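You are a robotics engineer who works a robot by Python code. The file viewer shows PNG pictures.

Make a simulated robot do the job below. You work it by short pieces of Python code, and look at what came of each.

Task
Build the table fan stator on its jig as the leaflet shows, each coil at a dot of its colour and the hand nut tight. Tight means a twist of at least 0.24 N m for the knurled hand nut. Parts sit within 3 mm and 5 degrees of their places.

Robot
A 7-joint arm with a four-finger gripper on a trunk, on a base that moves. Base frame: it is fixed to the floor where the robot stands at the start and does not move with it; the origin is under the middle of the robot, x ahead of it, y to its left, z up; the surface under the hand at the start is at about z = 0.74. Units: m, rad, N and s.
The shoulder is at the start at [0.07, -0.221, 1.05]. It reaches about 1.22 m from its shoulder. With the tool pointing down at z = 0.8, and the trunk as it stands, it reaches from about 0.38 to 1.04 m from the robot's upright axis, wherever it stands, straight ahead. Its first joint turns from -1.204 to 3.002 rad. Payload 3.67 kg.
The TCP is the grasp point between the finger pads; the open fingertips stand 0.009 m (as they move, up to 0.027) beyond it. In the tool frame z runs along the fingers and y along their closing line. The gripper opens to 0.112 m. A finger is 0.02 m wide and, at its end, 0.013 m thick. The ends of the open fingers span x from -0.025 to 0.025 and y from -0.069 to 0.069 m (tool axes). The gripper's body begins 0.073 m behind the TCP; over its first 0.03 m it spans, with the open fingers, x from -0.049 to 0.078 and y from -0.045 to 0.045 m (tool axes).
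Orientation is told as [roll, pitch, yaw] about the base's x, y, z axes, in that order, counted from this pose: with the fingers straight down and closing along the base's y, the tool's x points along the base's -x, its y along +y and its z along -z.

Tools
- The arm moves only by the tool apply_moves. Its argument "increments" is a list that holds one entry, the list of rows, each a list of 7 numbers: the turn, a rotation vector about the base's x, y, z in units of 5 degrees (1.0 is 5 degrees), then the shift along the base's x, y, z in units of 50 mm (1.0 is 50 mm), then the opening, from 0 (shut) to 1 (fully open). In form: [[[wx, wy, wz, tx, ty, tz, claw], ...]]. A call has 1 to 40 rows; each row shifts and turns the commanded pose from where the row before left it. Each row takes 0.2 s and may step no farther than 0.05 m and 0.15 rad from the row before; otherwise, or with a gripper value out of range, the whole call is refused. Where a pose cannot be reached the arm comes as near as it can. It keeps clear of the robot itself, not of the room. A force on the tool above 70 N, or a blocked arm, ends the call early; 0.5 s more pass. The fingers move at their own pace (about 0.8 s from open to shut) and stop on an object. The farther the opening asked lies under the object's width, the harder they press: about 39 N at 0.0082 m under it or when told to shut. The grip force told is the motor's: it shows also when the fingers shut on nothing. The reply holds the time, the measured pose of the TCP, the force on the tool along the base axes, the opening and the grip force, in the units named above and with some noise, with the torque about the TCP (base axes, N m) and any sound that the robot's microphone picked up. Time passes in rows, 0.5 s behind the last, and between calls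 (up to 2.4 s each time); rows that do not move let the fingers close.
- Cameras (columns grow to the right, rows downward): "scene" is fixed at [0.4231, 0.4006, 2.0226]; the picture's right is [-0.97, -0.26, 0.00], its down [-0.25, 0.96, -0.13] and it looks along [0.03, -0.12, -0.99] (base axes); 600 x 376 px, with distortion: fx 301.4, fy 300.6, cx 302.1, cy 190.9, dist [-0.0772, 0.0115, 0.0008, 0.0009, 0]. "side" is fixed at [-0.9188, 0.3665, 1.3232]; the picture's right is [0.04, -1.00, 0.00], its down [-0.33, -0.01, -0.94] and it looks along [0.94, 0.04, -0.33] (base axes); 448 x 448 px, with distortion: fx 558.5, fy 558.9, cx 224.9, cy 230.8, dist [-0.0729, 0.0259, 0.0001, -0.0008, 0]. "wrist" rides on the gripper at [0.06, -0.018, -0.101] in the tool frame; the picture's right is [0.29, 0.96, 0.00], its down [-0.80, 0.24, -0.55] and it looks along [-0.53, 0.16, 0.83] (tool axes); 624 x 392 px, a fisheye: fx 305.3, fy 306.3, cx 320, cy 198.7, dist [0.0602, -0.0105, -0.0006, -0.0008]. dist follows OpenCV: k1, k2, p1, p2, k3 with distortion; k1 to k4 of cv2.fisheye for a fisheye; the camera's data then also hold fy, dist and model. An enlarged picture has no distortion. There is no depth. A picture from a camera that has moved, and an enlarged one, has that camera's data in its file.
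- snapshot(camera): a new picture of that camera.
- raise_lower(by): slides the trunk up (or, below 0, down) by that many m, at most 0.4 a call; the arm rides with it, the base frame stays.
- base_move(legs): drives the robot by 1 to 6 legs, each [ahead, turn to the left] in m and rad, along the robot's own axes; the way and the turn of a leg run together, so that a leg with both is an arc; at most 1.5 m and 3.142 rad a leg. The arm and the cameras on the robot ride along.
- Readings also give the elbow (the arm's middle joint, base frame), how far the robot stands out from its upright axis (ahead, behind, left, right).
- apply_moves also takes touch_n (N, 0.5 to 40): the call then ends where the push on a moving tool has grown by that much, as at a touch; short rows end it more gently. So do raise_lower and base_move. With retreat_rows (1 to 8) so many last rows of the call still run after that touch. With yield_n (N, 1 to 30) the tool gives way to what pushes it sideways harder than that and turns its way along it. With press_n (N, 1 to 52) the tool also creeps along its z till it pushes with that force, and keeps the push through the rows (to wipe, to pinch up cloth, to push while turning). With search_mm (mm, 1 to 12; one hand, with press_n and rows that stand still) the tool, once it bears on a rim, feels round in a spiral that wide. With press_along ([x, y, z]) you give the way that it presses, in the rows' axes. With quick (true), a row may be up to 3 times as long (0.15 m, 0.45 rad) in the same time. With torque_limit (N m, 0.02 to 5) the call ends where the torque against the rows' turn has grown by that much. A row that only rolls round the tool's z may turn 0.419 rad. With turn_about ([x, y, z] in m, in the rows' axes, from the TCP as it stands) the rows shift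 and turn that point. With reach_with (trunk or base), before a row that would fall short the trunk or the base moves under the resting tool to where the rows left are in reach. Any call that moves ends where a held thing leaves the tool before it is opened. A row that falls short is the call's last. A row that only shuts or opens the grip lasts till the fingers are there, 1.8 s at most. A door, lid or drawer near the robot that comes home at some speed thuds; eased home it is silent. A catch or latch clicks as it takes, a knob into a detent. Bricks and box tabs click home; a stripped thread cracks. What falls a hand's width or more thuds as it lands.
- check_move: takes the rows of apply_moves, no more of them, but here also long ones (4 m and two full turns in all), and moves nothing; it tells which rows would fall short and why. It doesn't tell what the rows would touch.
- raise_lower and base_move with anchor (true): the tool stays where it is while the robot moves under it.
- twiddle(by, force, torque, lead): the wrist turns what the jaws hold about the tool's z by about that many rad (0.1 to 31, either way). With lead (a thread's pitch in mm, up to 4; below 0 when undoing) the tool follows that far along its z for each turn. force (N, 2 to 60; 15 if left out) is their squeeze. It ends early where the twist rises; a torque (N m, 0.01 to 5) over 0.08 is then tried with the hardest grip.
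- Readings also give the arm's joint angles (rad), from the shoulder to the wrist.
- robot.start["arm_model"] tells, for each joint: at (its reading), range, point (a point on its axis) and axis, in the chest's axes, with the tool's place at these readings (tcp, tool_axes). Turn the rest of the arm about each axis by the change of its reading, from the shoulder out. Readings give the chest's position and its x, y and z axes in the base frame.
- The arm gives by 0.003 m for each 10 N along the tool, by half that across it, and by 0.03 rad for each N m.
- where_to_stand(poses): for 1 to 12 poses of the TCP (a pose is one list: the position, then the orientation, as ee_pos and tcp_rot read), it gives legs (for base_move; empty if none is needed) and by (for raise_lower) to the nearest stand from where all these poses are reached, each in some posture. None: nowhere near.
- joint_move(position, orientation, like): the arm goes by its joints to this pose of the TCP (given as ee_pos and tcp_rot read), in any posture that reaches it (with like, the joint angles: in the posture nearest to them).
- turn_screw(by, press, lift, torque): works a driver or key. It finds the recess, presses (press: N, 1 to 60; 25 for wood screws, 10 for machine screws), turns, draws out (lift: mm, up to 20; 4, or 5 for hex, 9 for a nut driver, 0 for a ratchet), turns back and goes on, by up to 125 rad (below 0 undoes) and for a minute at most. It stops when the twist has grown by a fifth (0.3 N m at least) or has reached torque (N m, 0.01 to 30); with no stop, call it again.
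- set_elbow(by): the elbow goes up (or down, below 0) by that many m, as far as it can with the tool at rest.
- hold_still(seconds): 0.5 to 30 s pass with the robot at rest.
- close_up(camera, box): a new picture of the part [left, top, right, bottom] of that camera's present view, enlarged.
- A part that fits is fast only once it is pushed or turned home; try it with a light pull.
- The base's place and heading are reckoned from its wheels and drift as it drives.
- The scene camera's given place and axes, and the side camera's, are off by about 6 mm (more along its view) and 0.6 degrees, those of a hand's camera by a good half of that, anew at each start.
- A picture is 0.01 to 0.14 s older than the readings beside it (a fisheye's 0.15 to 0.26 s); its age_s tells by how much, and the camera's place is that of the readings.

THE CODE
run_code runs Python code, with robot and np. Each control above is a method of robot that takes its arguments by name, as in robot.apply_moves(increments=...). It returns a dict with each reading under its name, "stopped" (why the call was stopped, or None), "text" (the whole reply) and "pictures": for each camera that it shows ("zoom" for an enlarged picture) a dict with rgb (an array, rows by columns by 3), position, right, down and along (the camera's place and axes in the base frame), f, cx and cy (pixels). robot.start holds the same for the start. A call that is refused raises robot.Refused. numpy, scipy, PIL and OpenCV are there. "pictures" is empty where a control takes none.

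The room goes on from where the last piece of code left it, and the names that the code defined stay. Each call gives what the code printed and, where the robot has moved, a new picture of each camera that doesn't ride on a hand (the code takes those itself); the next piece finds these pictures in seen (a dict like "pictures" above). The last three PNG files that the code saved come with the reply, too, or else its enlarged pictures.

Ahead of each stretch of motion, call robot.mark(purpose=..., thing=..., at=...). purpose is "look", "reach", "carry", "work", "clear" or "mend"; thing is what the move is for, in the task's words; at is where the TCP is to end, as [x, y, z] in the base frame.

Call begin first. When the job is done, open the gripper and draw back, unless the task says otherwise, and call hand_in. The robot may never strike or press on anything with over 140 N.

Request:
begin()

```text
The code runs in /workdir/runs/start0.
t: 0.0
ee_pos: [0.5805, 0.261, 1.0269]
tcp_rot: [0.0, 0.001, -0.001]
wrist_force: [0.5, 0.2, -0.2]
ft_torque: [0.01, 0.04, 0.0]
grip_width: 0.1121
grasp_force: 0.0
joint angles: [2.091, 0.054, 1.412, 1.662, 2.082, 1.415, -1.618]
elbow: [0.5236, -0.2165, 1.3043]
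trunk travel left (down, up): [-0.498, 0.342]
robot x, y, heading: [0.0026, -0.0018, 0.003]
stands out: [0.641, 0.28, 0.339, 0.3]
chest position: [0.0006, -0.0005, 1.0501]
chest axes: [[1.0, 0.0, -0.0002], [0.0, 1.0, 0.0001], [0.0002, -0.0001, 1.0]]
at 0 s; pictures: scene, side
```

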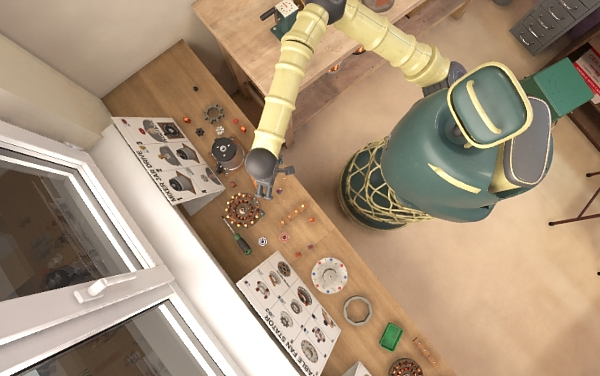

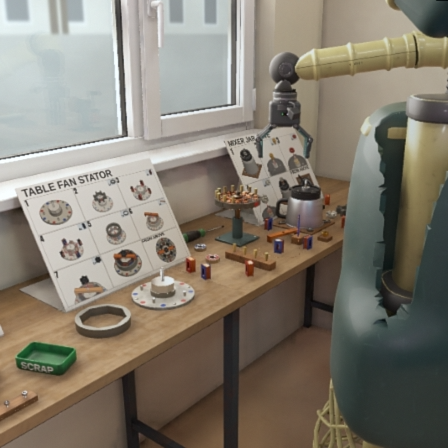

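```python
from PIL import Image
def save(p,n,s=1):
    im=Image.fromarray(p['rgb'] if isinstance(p,dict) else p)
    if s!=1: im=im.resize((int(im.width*s),int(im.height*s)),Image.LANCZOS)
    im.save(n)
def cu(cam,box,n,s=1):
    r=robot.close_up(camera=cam,box=box); p=r['pictures']['zoom']; save(p,n,s); return p
a=cu('side',[10,150,190,330],'a.png',2)
print({k:(v if k!='rgb' else v.shape) for k,v in a.items()})
b=cu('side',[120,170,350,330],'b.png',2)
c=cu('scene',[200,170,400,376],'c.png',2)
print(robot.start.keys()); print(robot.start['arm_model'])
```

```text
{'position': array([-0.9188,  0.3665,  1.3232]), 'right': array([ 0.0396, -0.9992,  0.    ]), 'down': array([-0.3319, -0.0132, -0.9432]), 'along': array([ 0.9425,  0.0374, -0.3322]), 'f': 1370.4, 'cx': 533.4, 'cy': 201.1, 'age_s': 0.071, 'rgb': (448, 448, 3)}
dict_keys(['stopped', 'text', 't', 'ee_pos', 'tcp_rot', 'wrist_force', 'ft_torque', 'grip_width', 'grasp_force', 'joint angles', 'elbow', 'trunk travel left (down, up)', 'robot x, y, heading', 'stands out', 'chest position', 'chest axes', 'pictures', 'arm_model'])
{'at': [2.09056, 0.05463, 1.4118, 1.66138, 2.08288, 1.41476, -1.61809], 'range': [[-1.15192, 2.96706], [-0.40143, 2.56563], [-2.56563, 2.56563], [0.03491, 2.51327], [-2.86234, 2.86234], [-2.00713, 2.00713], [-3.00197, 3.00197]], 'point': [[0.0698, -0.1361, 0.0001], [0.0698, -0.2214, 0.0001], [0.205, -0.2299, 0.0775], [0.525, -0.2137, 0.254], [0.5641, -0.0609, 0.2479], [0.5793, 0.2612, 0.1973], [0.5793, 0.2613, 0.1423]], 'axis': [[0.0, -1.0, 0.0001], [0.4968, -0.0001, -0.8678], [0.8665, -0.0546, 0.4961], [-0.4831, 0.1582, 0.8612], [0.0465, 0.9868, -0.1552], [-0.9989, 0.0471, 0.0], [0.0, 0.0003, -1.0]], 'slides': [False, False, False, False, False, False, False], 'tcp': [0.5793, 0.2613, -0.0242],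 'tool_axes': [[-1.0, -0.0003, 0.0], [-0.0003, 1.0, 0.0003], [0.0, 0.0003, -1.0]]}
at 0 s; pictures: a.png, b.png, c.png
```

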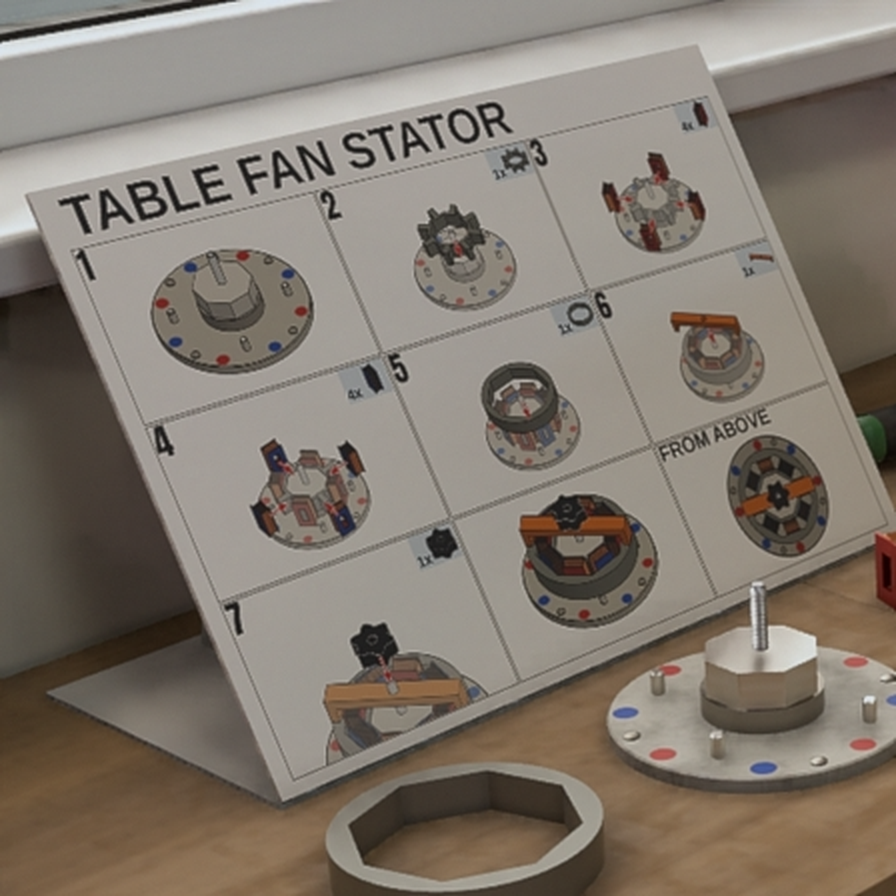

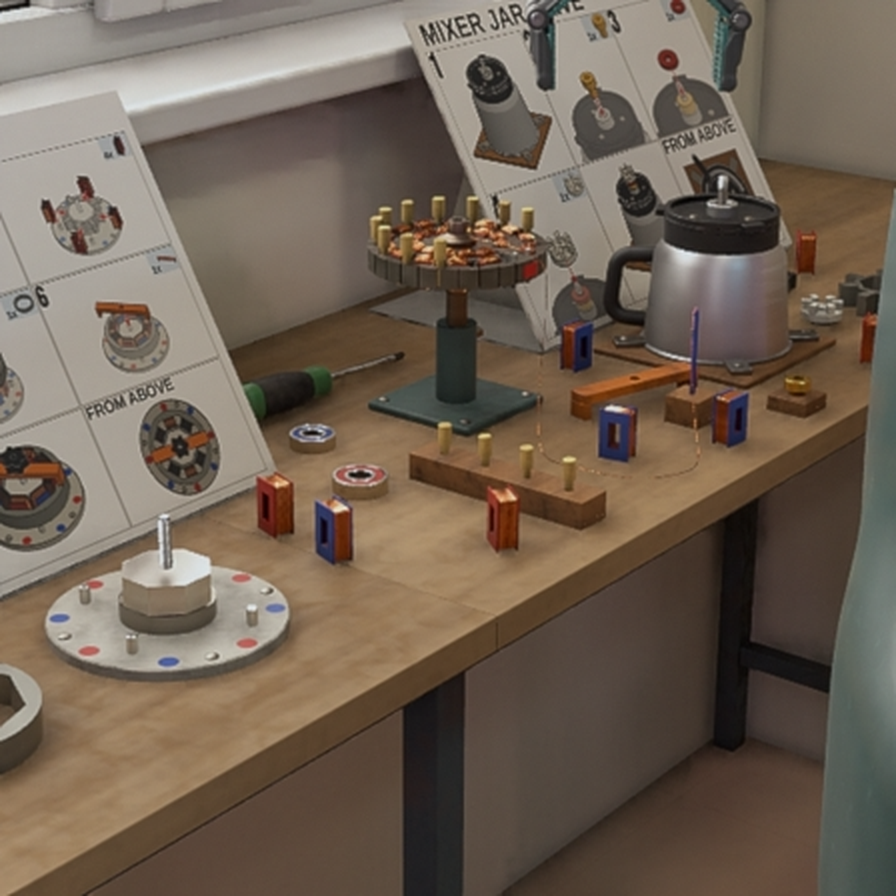

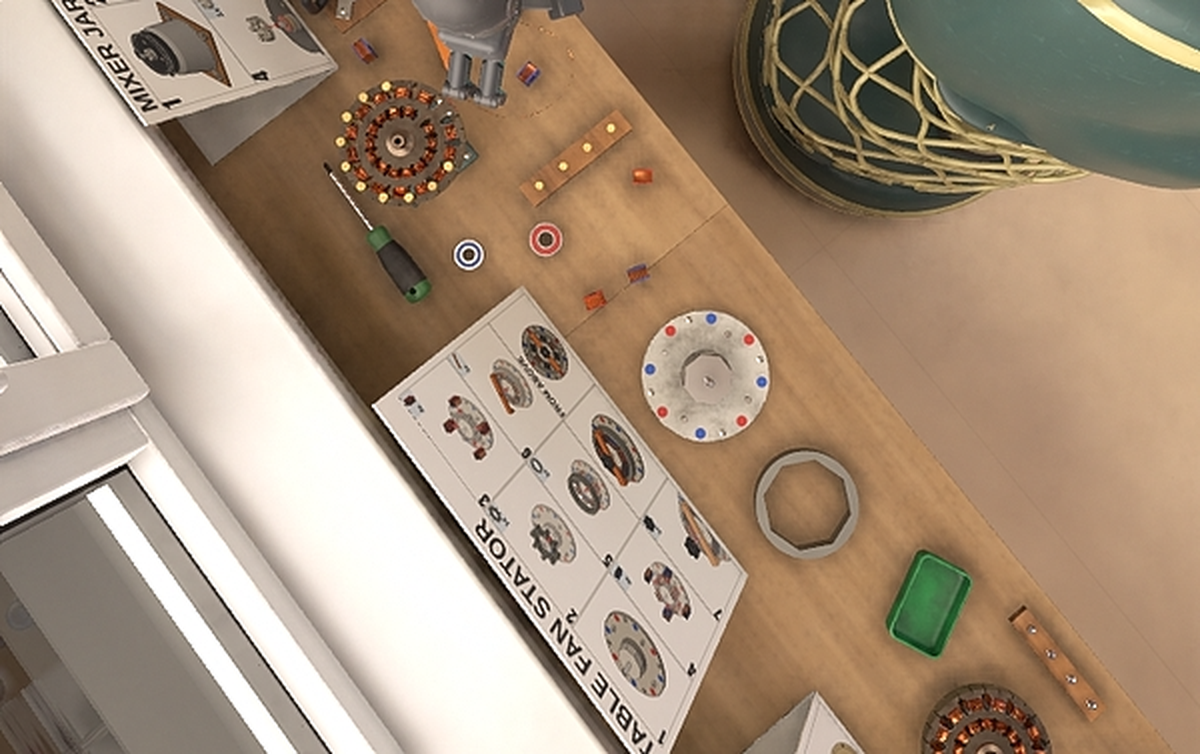

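```python
a=cu('side',[80,170,160,220],'a.png',2)
b=cu('side',[40,210,140,270],'b.png',2)
c=cu('side',[65,230,185,310],'c.png',2)
print(a['rgb'].shape)
```

```text
(448, 448, 3)
at 0 s; pictures: a.png, b.png, c.png
```

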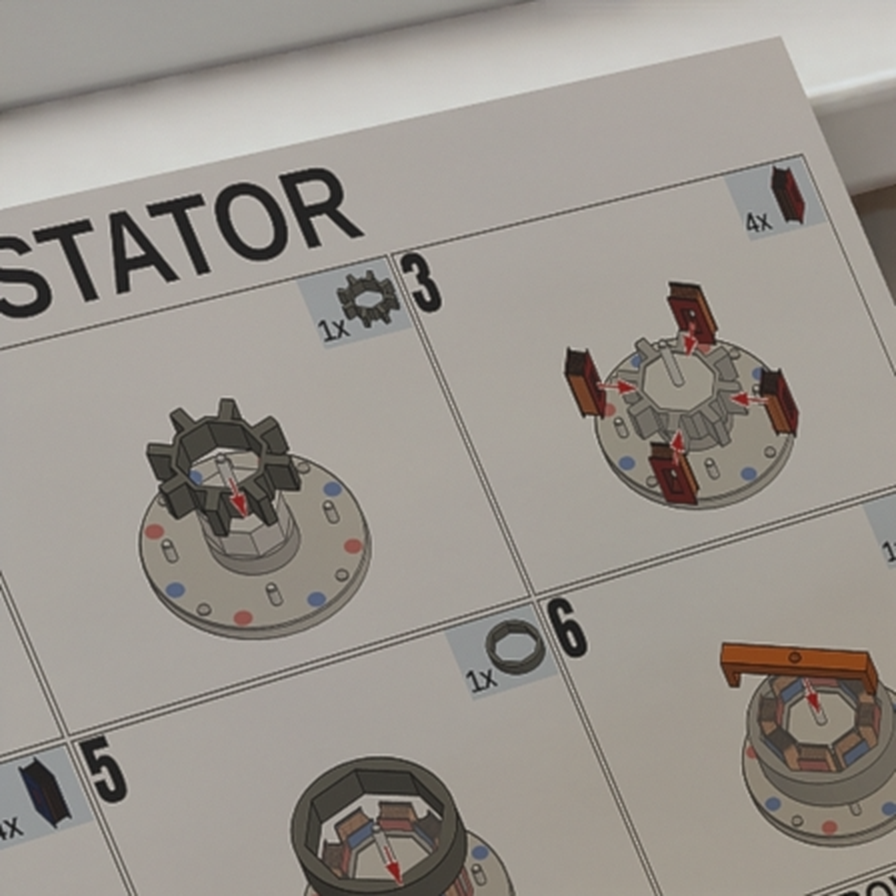

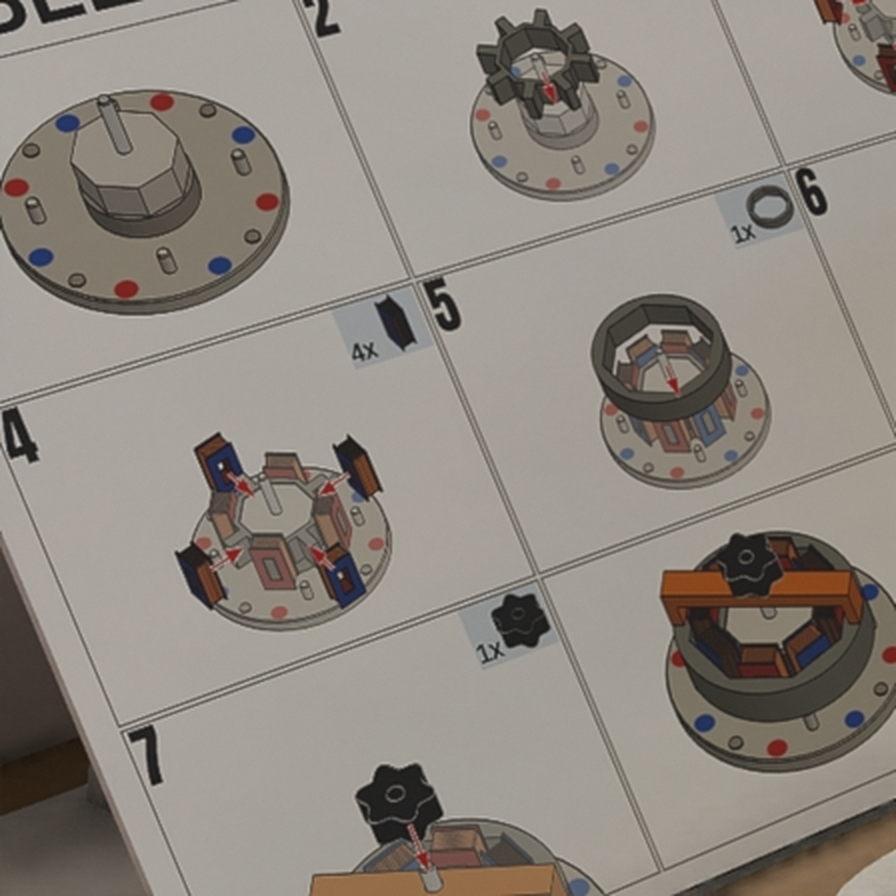

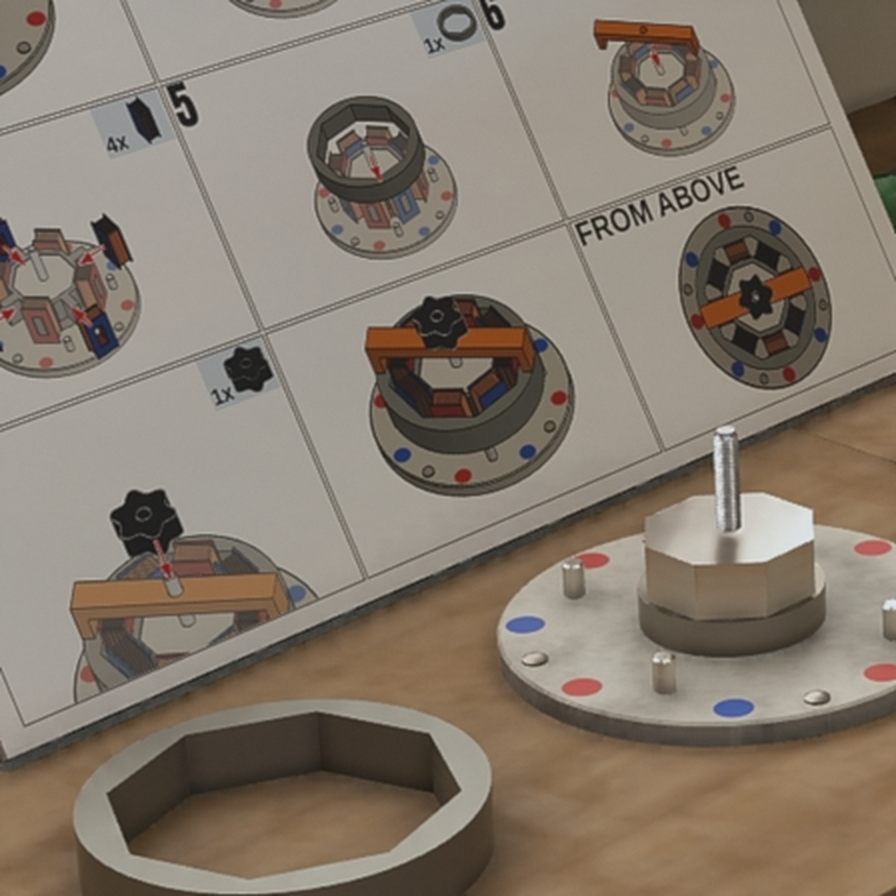

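```python
a=cu('scene',[170,75,270,145],'a.png',2)
b=cu('scene',[210,135,310,205],'b.png',2)
w=robot.snapshot(camera='wrist')['pictures']['wrist']; save(w,'c.png',2)
print({k:(v if k!='rgb' else v.shape) for k,v in w.items()})
print({k:(v if k!='rgb' else v.shape) for k,v in a.items()})
```

```text
{'position': array([0.5203, 0.2432, 1.1257]), 'right': array([-0.2888,  0.9573,  0.0016]), 'down': array([0.7974, 0.2397, 0.5538]), 'along': array([ 0.5298,  0.1613, -0.8326]), 'f': 305.3, 'cx': 320.0, 'cy': 198.7, 'fy': 306.3, 'dist': array([ 0.0602, -0.0105, -0.0006, -0.0008]), 'model': 'fisheye', 'age_s': 0.182, 'rgb': (392, 624, 3)}
{'position': array([0.4231, 0.4006, 2.0226]), 'right': array([-0.9667, -0.2558,  0.    ]), 'down': array([-0.2537,  0.9587, -0.1288]), 'along': array([ 0.0329, -0.1245, -0.9917]), 'f': 1546.4, 'cx': 731.3, 'cy': 613.5, 'age_s': 0.093, 'rgb': (377, 600, 3)}
at 0 s; pictures: a.png, b.png, c.png
```

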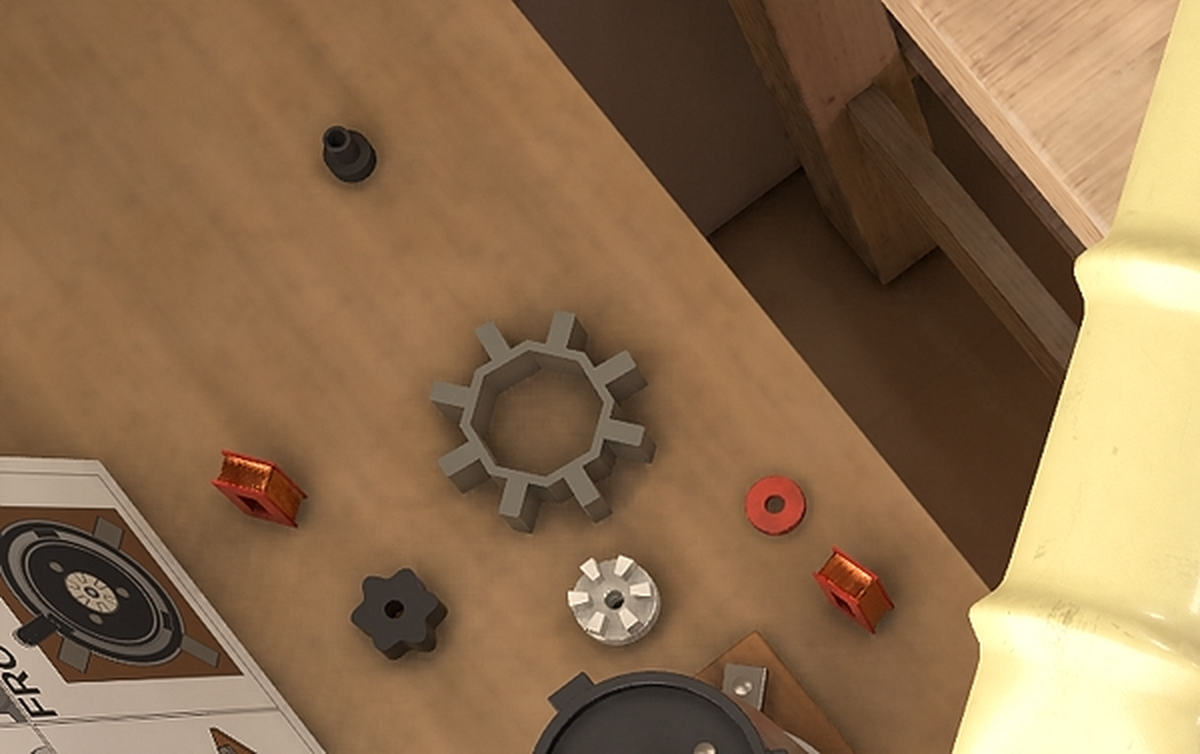

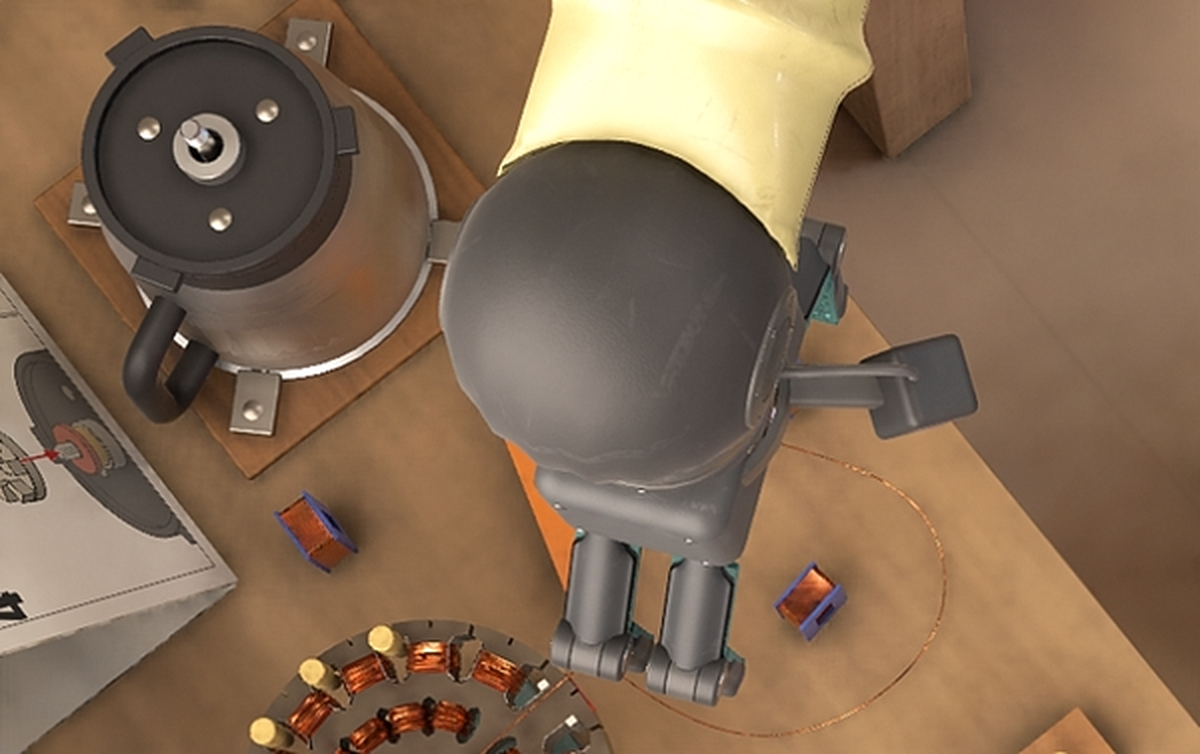

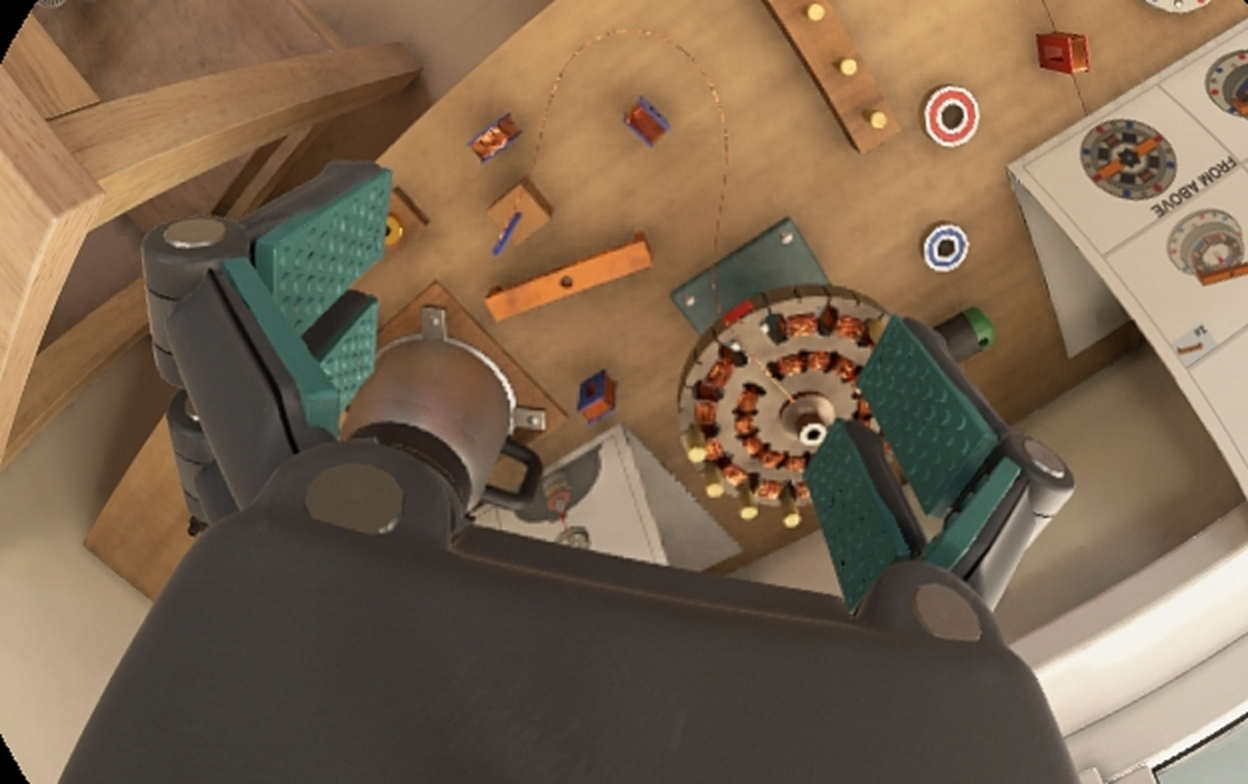

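```python
import cv2
from scipy.spatial.transform import Rotation as Rot
from scipy.optimize import least_squares
np.set_printoptions(precision=4,suppress=True,linewidth=150)
def camR(p): return np.array([p['right'],p['down'],p['along']]).T
def ray(p,u,v):
    d=camR(p)@np.array([(u-p['cx'])/p['f'],(v-p['cy'])/p.get('fy',p['f']),1.]); return d/np.linalg.norm(d)
def onz(p,u,v,z,s=1):
    u=(u+.5)/s-.5; v=(v+.5)/s-.5
    d=ray(p,u,v); o=np.array(p['position']); return o+d*(z-o[2])/d[2]
def proj(p,X,s=1):
    X=np.atleast_2d(X); c=(X-np.array(p['position']))@camR(p)
    uv=np.c_[p['f']*c[:,0]/c[:,2]+p['cx'],p.get('fy',p['f'])*c[:,1]/c[:,2]+p['cy']]
    return (uv+.5)*s-.5
def tri(obs):
    A=np.zeros((3,3));b=np.zeros(3);L=[]
    for p,u,v,s in obs:
        d=ray(p,(u+.5)/s-.5,(v+.5)/s-.5);o=np.array(p['position']);M=np.eye(3)-np.outer(d,d);A+=M;b+=M@o;L.append((M,o))
    X=np.linalg.solve(A,b); return X,[round(float(np.linalg.norm(M@(X-o))),4) for M,o in L]
S_far=a; S_mid=b; W0=w
S_jig=cu('scene',[285,245,385,308],'a.png',2)
D_jig=cu('side',[126,248,200,322],'b.png',2)
D_ring=cu('side',[66,282,140,356],'c.png',2)
for p in (S_jig,D_jig,D_ring): print(p['f'],p['cx'],p['cy'],p['rgb'].shape)
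```

```text
1747.8 106.1 -315.5 (377, 600, 3)
3364.7 598.1 -103.4 (448, 448, 3)
3327.0 954.6 -304.9 (448, 448, 3)
at 0 s; pictures: a.png, b.png, c.png
```

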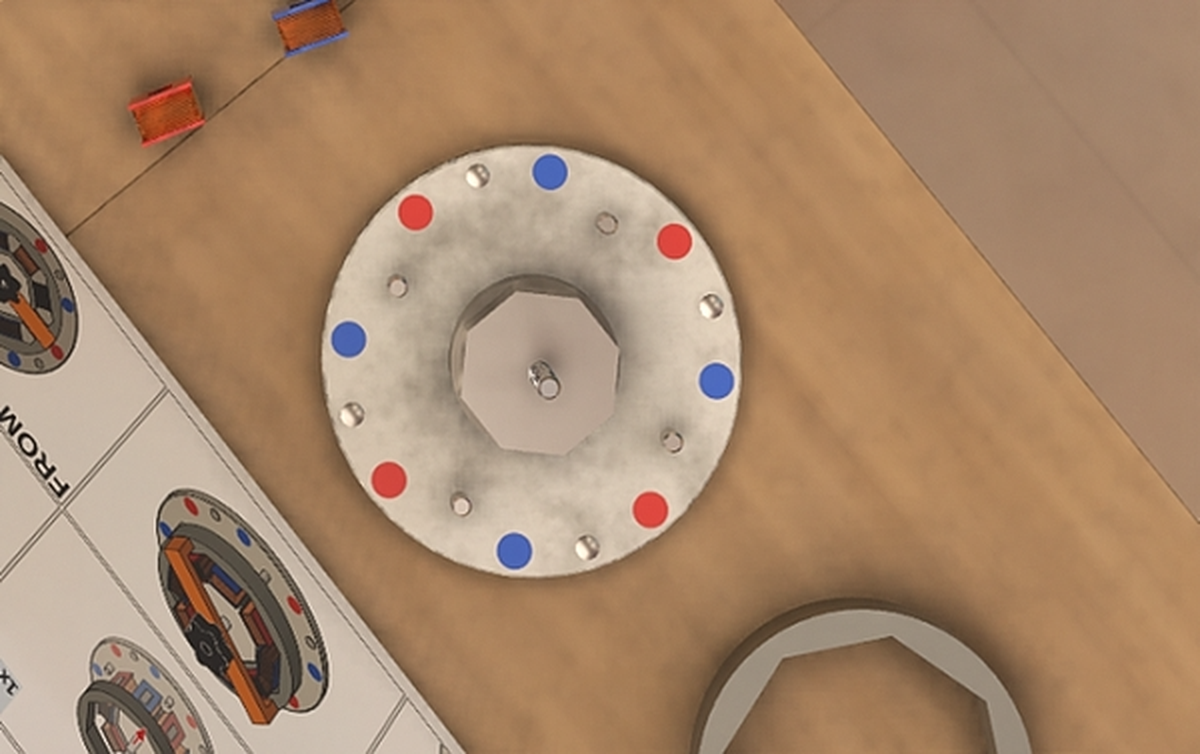

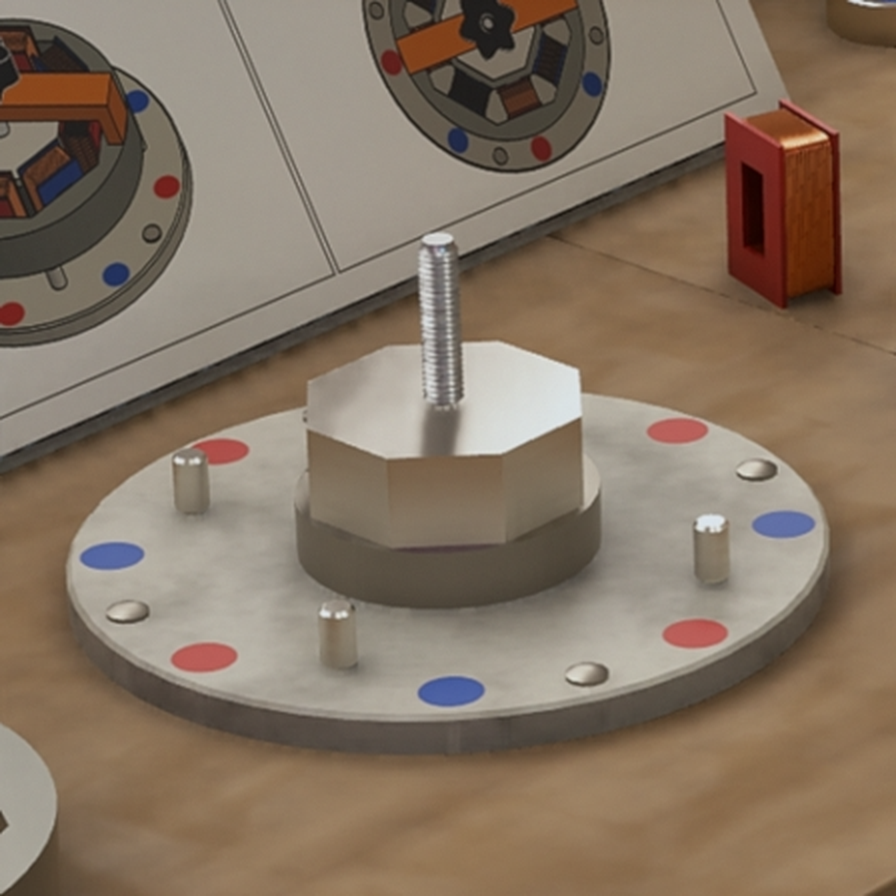

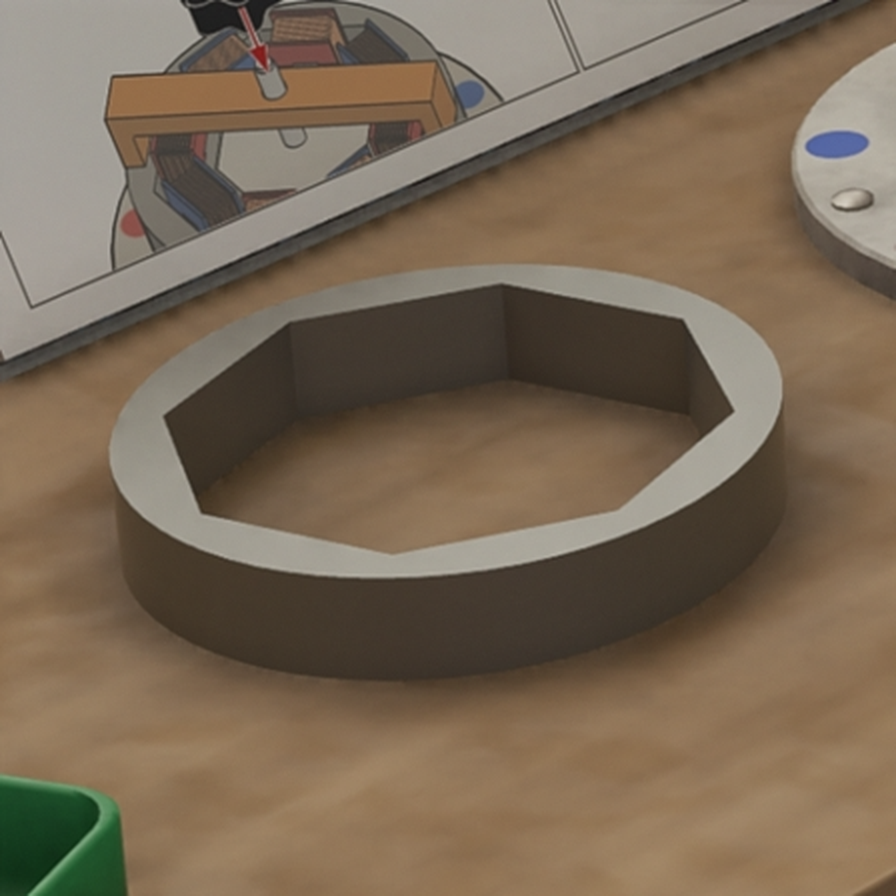

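```python
pairs={'b-x':((451,690),(716,381)),'b+y':((112,556),(514,551)),'b-y':((783,524),(549,172)),'r1':((204,657),(650,509)),'r2':((695,633),(674,241)),'r3':((677,431),(415,212)),'r4':((221,451),(388,480)),'stud':((438,240),(548,386)),
'pin1':((337,608),(672,441)),'pin2':((711,521),(607,224)),'pin3':((190,456),(461,505)),'oc1':((388,457),(613,412)),'oc2':((503,454),(620,347)),'oc3':((581,419),(580,297)),'oc4':((307,426),(563,456)),
'coilT1':((779,150),(204,121)),'coilT2':((839,135),(190,82)),'coilT3':((725,113),(145,146))}
for k,(d,s) in pairs.items(): print(k,*tri([(D_jig,*d,2),(S_jig,*s,2)]))
S_c=cu('scene',[260,205,360,268],'a.png',2)
S_ring=cu('scene',[310,280,410,343],'b.png',2)
D_c=cu('side',[180,240,260,300],'c.png',2)
```

```text
b-x [0.2005 0.547  0.7497] [0.0028, 0.0028]
b+y [0.2552 0.6214 0.7492] [0.0025, 0.0025]
b-y [0.2753 0.4921 0.7491] [0.003, 0.003]
r1 [0.2124 0.5955 0.7495] [0.0027, 0.0027]
r2 [0.2264 0.504  0.7495] [0.003, 0.003]
r3 [0.318  0.5179 0.7489] [0.003, 0.003]
r4 [0.3042 0.6091 0.7491] [0.0022, 0.0022]
stud [0.2656 0.5563 0.8125] [0.0031, 0.0031]
pin1 [0.2123 0.5697 0.7603] [0.0029, 0.0029]
pin2 [0.2524 0.5035 0.7604] [0.003, 0.003]
pin3 [0.2783 0.6095 0.76  ] [0.0028, 0.0028]
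oc1 [0.2376 0.563  0.7797] [0.003, 0.003]
oc2 [0.2405 0.5414 0.7794] [0.0031, 0.0031]
oc3 [0.2579 0.5287 0.7789] [0.0032, 0.0032]
oc4 [0.2507 0.5812 0.7798] [0.0025, 0.0025]
coilT1 [0.3994 0.5043 0.777 ] [0.0032, 0.0032]
coilT2 [0.4076 0.4925 0.7773] [0.0031, 0.0031]
coilT3 [0.4171 0.5177 0.778 ] [0.0032, 0.0032]
at 0 s; pictures: a.png, b.png, c.png
```

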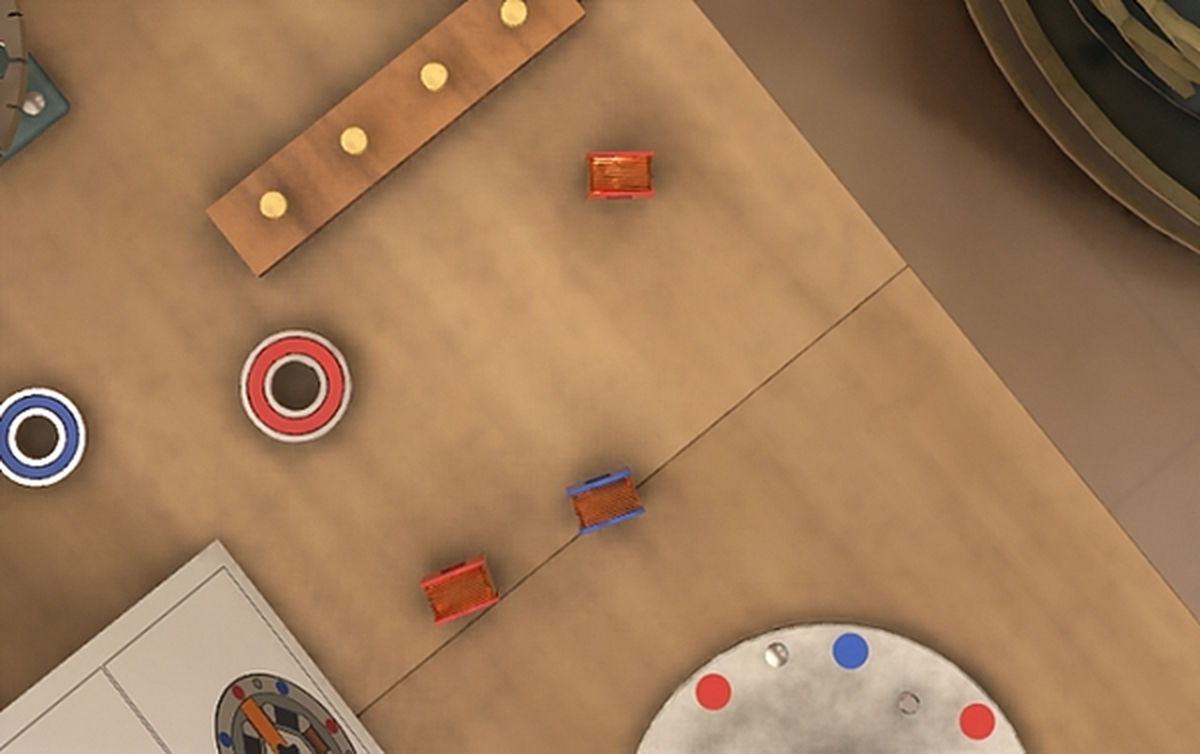

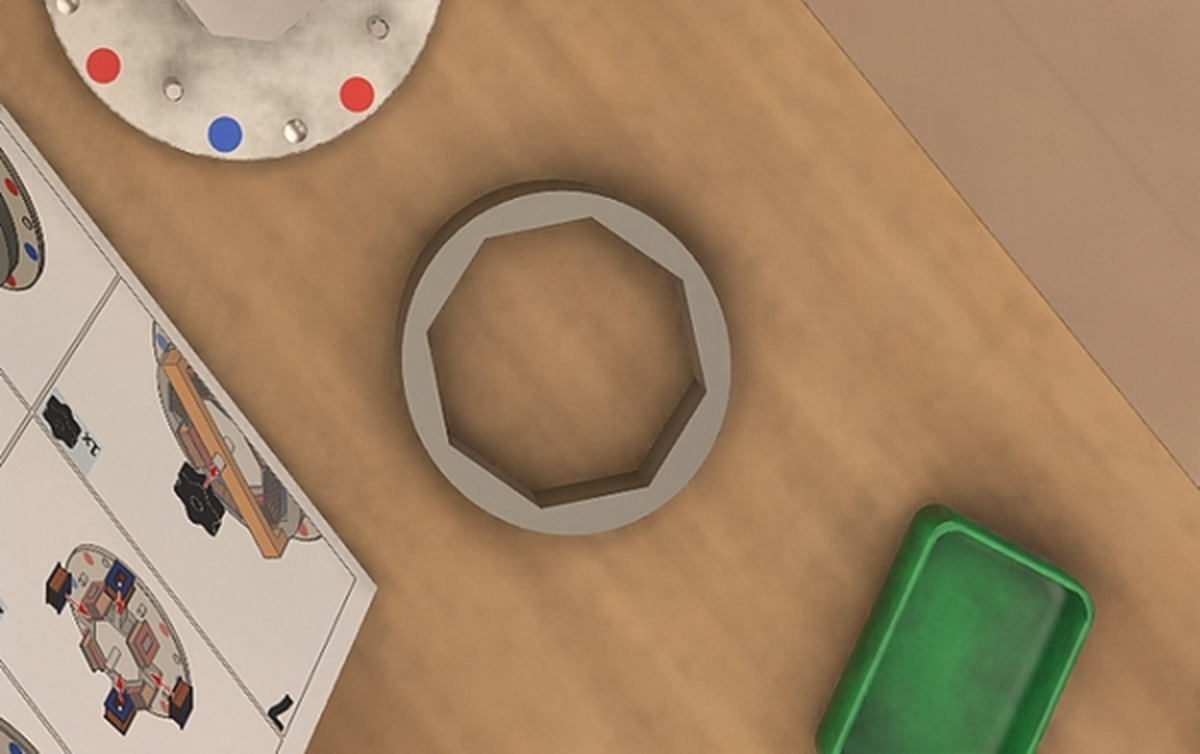

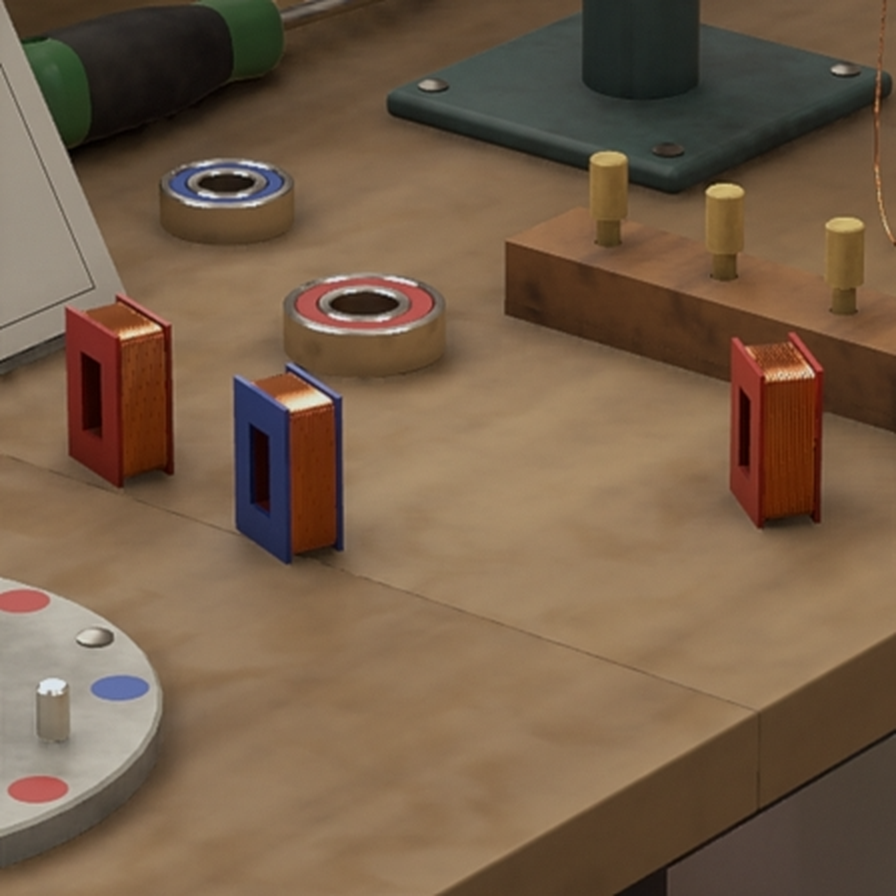

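```python
ringv=[(485,239),(592,217),(683,280),(706,391),(649,485),(541,508),(449,444),(427,333)]
RV=np.array([onz(S_ring,*q,0.760,2) for q in ringv]); c=RV.mean(0); print('ring',c,np.linalg.norm(RV-c,axis=1)*np.cos(np.pi/8),np.degrees(np.arctan2(*(RV-c)[:,1::-1].T))%45)
print([np.linalg.norm(onz(S_ring,*q,0.760,2)-c) for q in [(402,360),(731,365),(565,191),(570,534)]])
ringd=[(683,319),(734,411),(620,511),(393,554),(201,513),(164,415),(290,322),(503,284)]
for s,d in zip(ringv,ringd): print(tri([(S_ring,*s,2),(D_ring,*d,2)]))
tips=[(565,313),(632,360),(642,437),(590,502),(510,516),(443,468),(432,391),(484,325)]
T=np.array([onz(S_far,*q,0.760,2) for q in tips]); c=T.mean(0); print('core',c,np.linalg.norm(T-c,axis=1),np.degrees(np.arctan2(*(T-c)[:,1::-1].T))%45)
print('nut',onz(S_far,394,608,0.76,2),'red far',onz(S_far,243,477,0.777,2),onz(S_far,846,576,0.777,2),'coupler',onz(S_far,612,598,.76,2))
print('jar top',onz(S_mid,190,128,.88,2),'blue',onz(S_mid,304,520,.777,2),onz(S_mid,807,595,.777,2))
print('red',onz(S_c,620,172,.777,2),onz(S_c,460,592,.777,2),'blue',onz(S_c,607,505,.777,2))
print('leaflet',onz(S_c,218,541,.741,2),onz(S_ring,377,586,.741,2))
J=np.array([0.2655,0.5565])
for k in range(8):
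    th=np.radians(8.5+45*k); pos=[*(J+0.07*np.array([np.cos(th),np.sin(th)])),0.79]
    yaw=(th+np.pi)%(2*np.pi)-np.pi
    print(k,robot.where_to_stand(poses=[pos+[0,0,yaw]])['text'])
Wf1=cu('wrist',[60,60,260,230],'a.png',2)
Wf2=cu('wrist',[380,140,560,320],'b.png',2)
Wl=cu('wrist',[510,45,624,120],'c.png',2)
```

```text
ring [0.12   0.6614 0.76  ] [0.0468 0.0469 0.0469 0.0466 0.0467 0.0469 0.047  0.0467] [3.6032 3.0694 3.3007 3.4001 3.8209 3.1822 3.2557 3.6082]
[np.float64(0.05866270068190088), np.float64(0.058652363259656205), np.float64(0.05871308823649722), np.float64(0.058504341848136354)]
(array([0.1578, 0.6302, 0.7612]), [0.0025, 0.0025])
(array([0.1226, 0.6132, 0.7615]), [0.0027, 0.0027])
(array([0.0861, 0.6257, 0.7615]), [0.0024, 0.0024])
(array([0.0695, 0.6607, 0.7616]), [0.0025, 0.0025])
(array([0.0818, 0.697 , 0.7618]), [0.0026, 0.0026])
(array([0.117 , 0.714 , 0.7615]), [0.0022, 0.0022])
(array([0.1536, 0.7014, 0.7612]), [0.0023, 0.0023])
(array([0.1702, 0.6665, 0.7612]), [0.0022, 0.0022])
core [0.9359 0.0049 0.76  ] [0.0462 0.0463 0.0462 0.0458 0.0463 0.046  0.0464 0.0465] [2.1353 1.054  1.8922 1.248  2.5894 1.4139 2.2023 1.3379]
nut [0.9693 0.1024 0.76  ] red far [1.0402 0.0683 0.777 ] [0.7837 0.0449 0.777 ] coupler [0.8815 0.0747 0.76  ]
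jar top [0.8119 0.1684 0.88  ] blue [0.7577 0.2879 0.777 ] [0.5586 0.266  0.777 ]
red [0.3957 0.349  0.777 ] [0.4126 0.5021 0.777 ] blue [0.3713 0.4607 0.777 ]
leaflet [0.4997 0.5098 0.741 ] [0.1632 0.7578 0.741 ]
0 legs: [[0.0, -1.107], [-0.1677, 0.0], [0.0, 1.107]]
by: 0.0
1 legs: [[0.0, -1.571], [-0.075, 0.0], [0.0, 1.833]]
by: 0.0
2 legs: [[0.0, 0.524]]
by: 0.0
3 legs: [[0.0, 0.524]]
by: 0.0
4 legs: [[0.0, -1.107], [-0.1677, 0.0], [0.0, 1.107]]
by: 0.0
5 legs: [[0.0, 0.262]]
by: 0.0
6 legs: [[0.0, 0.262]]
by: 0.0
7 legs: [[0.0, 0.262]]
by: -0.1
at 0 s; pictures: scene, side, a.png, b.png, c.png
```

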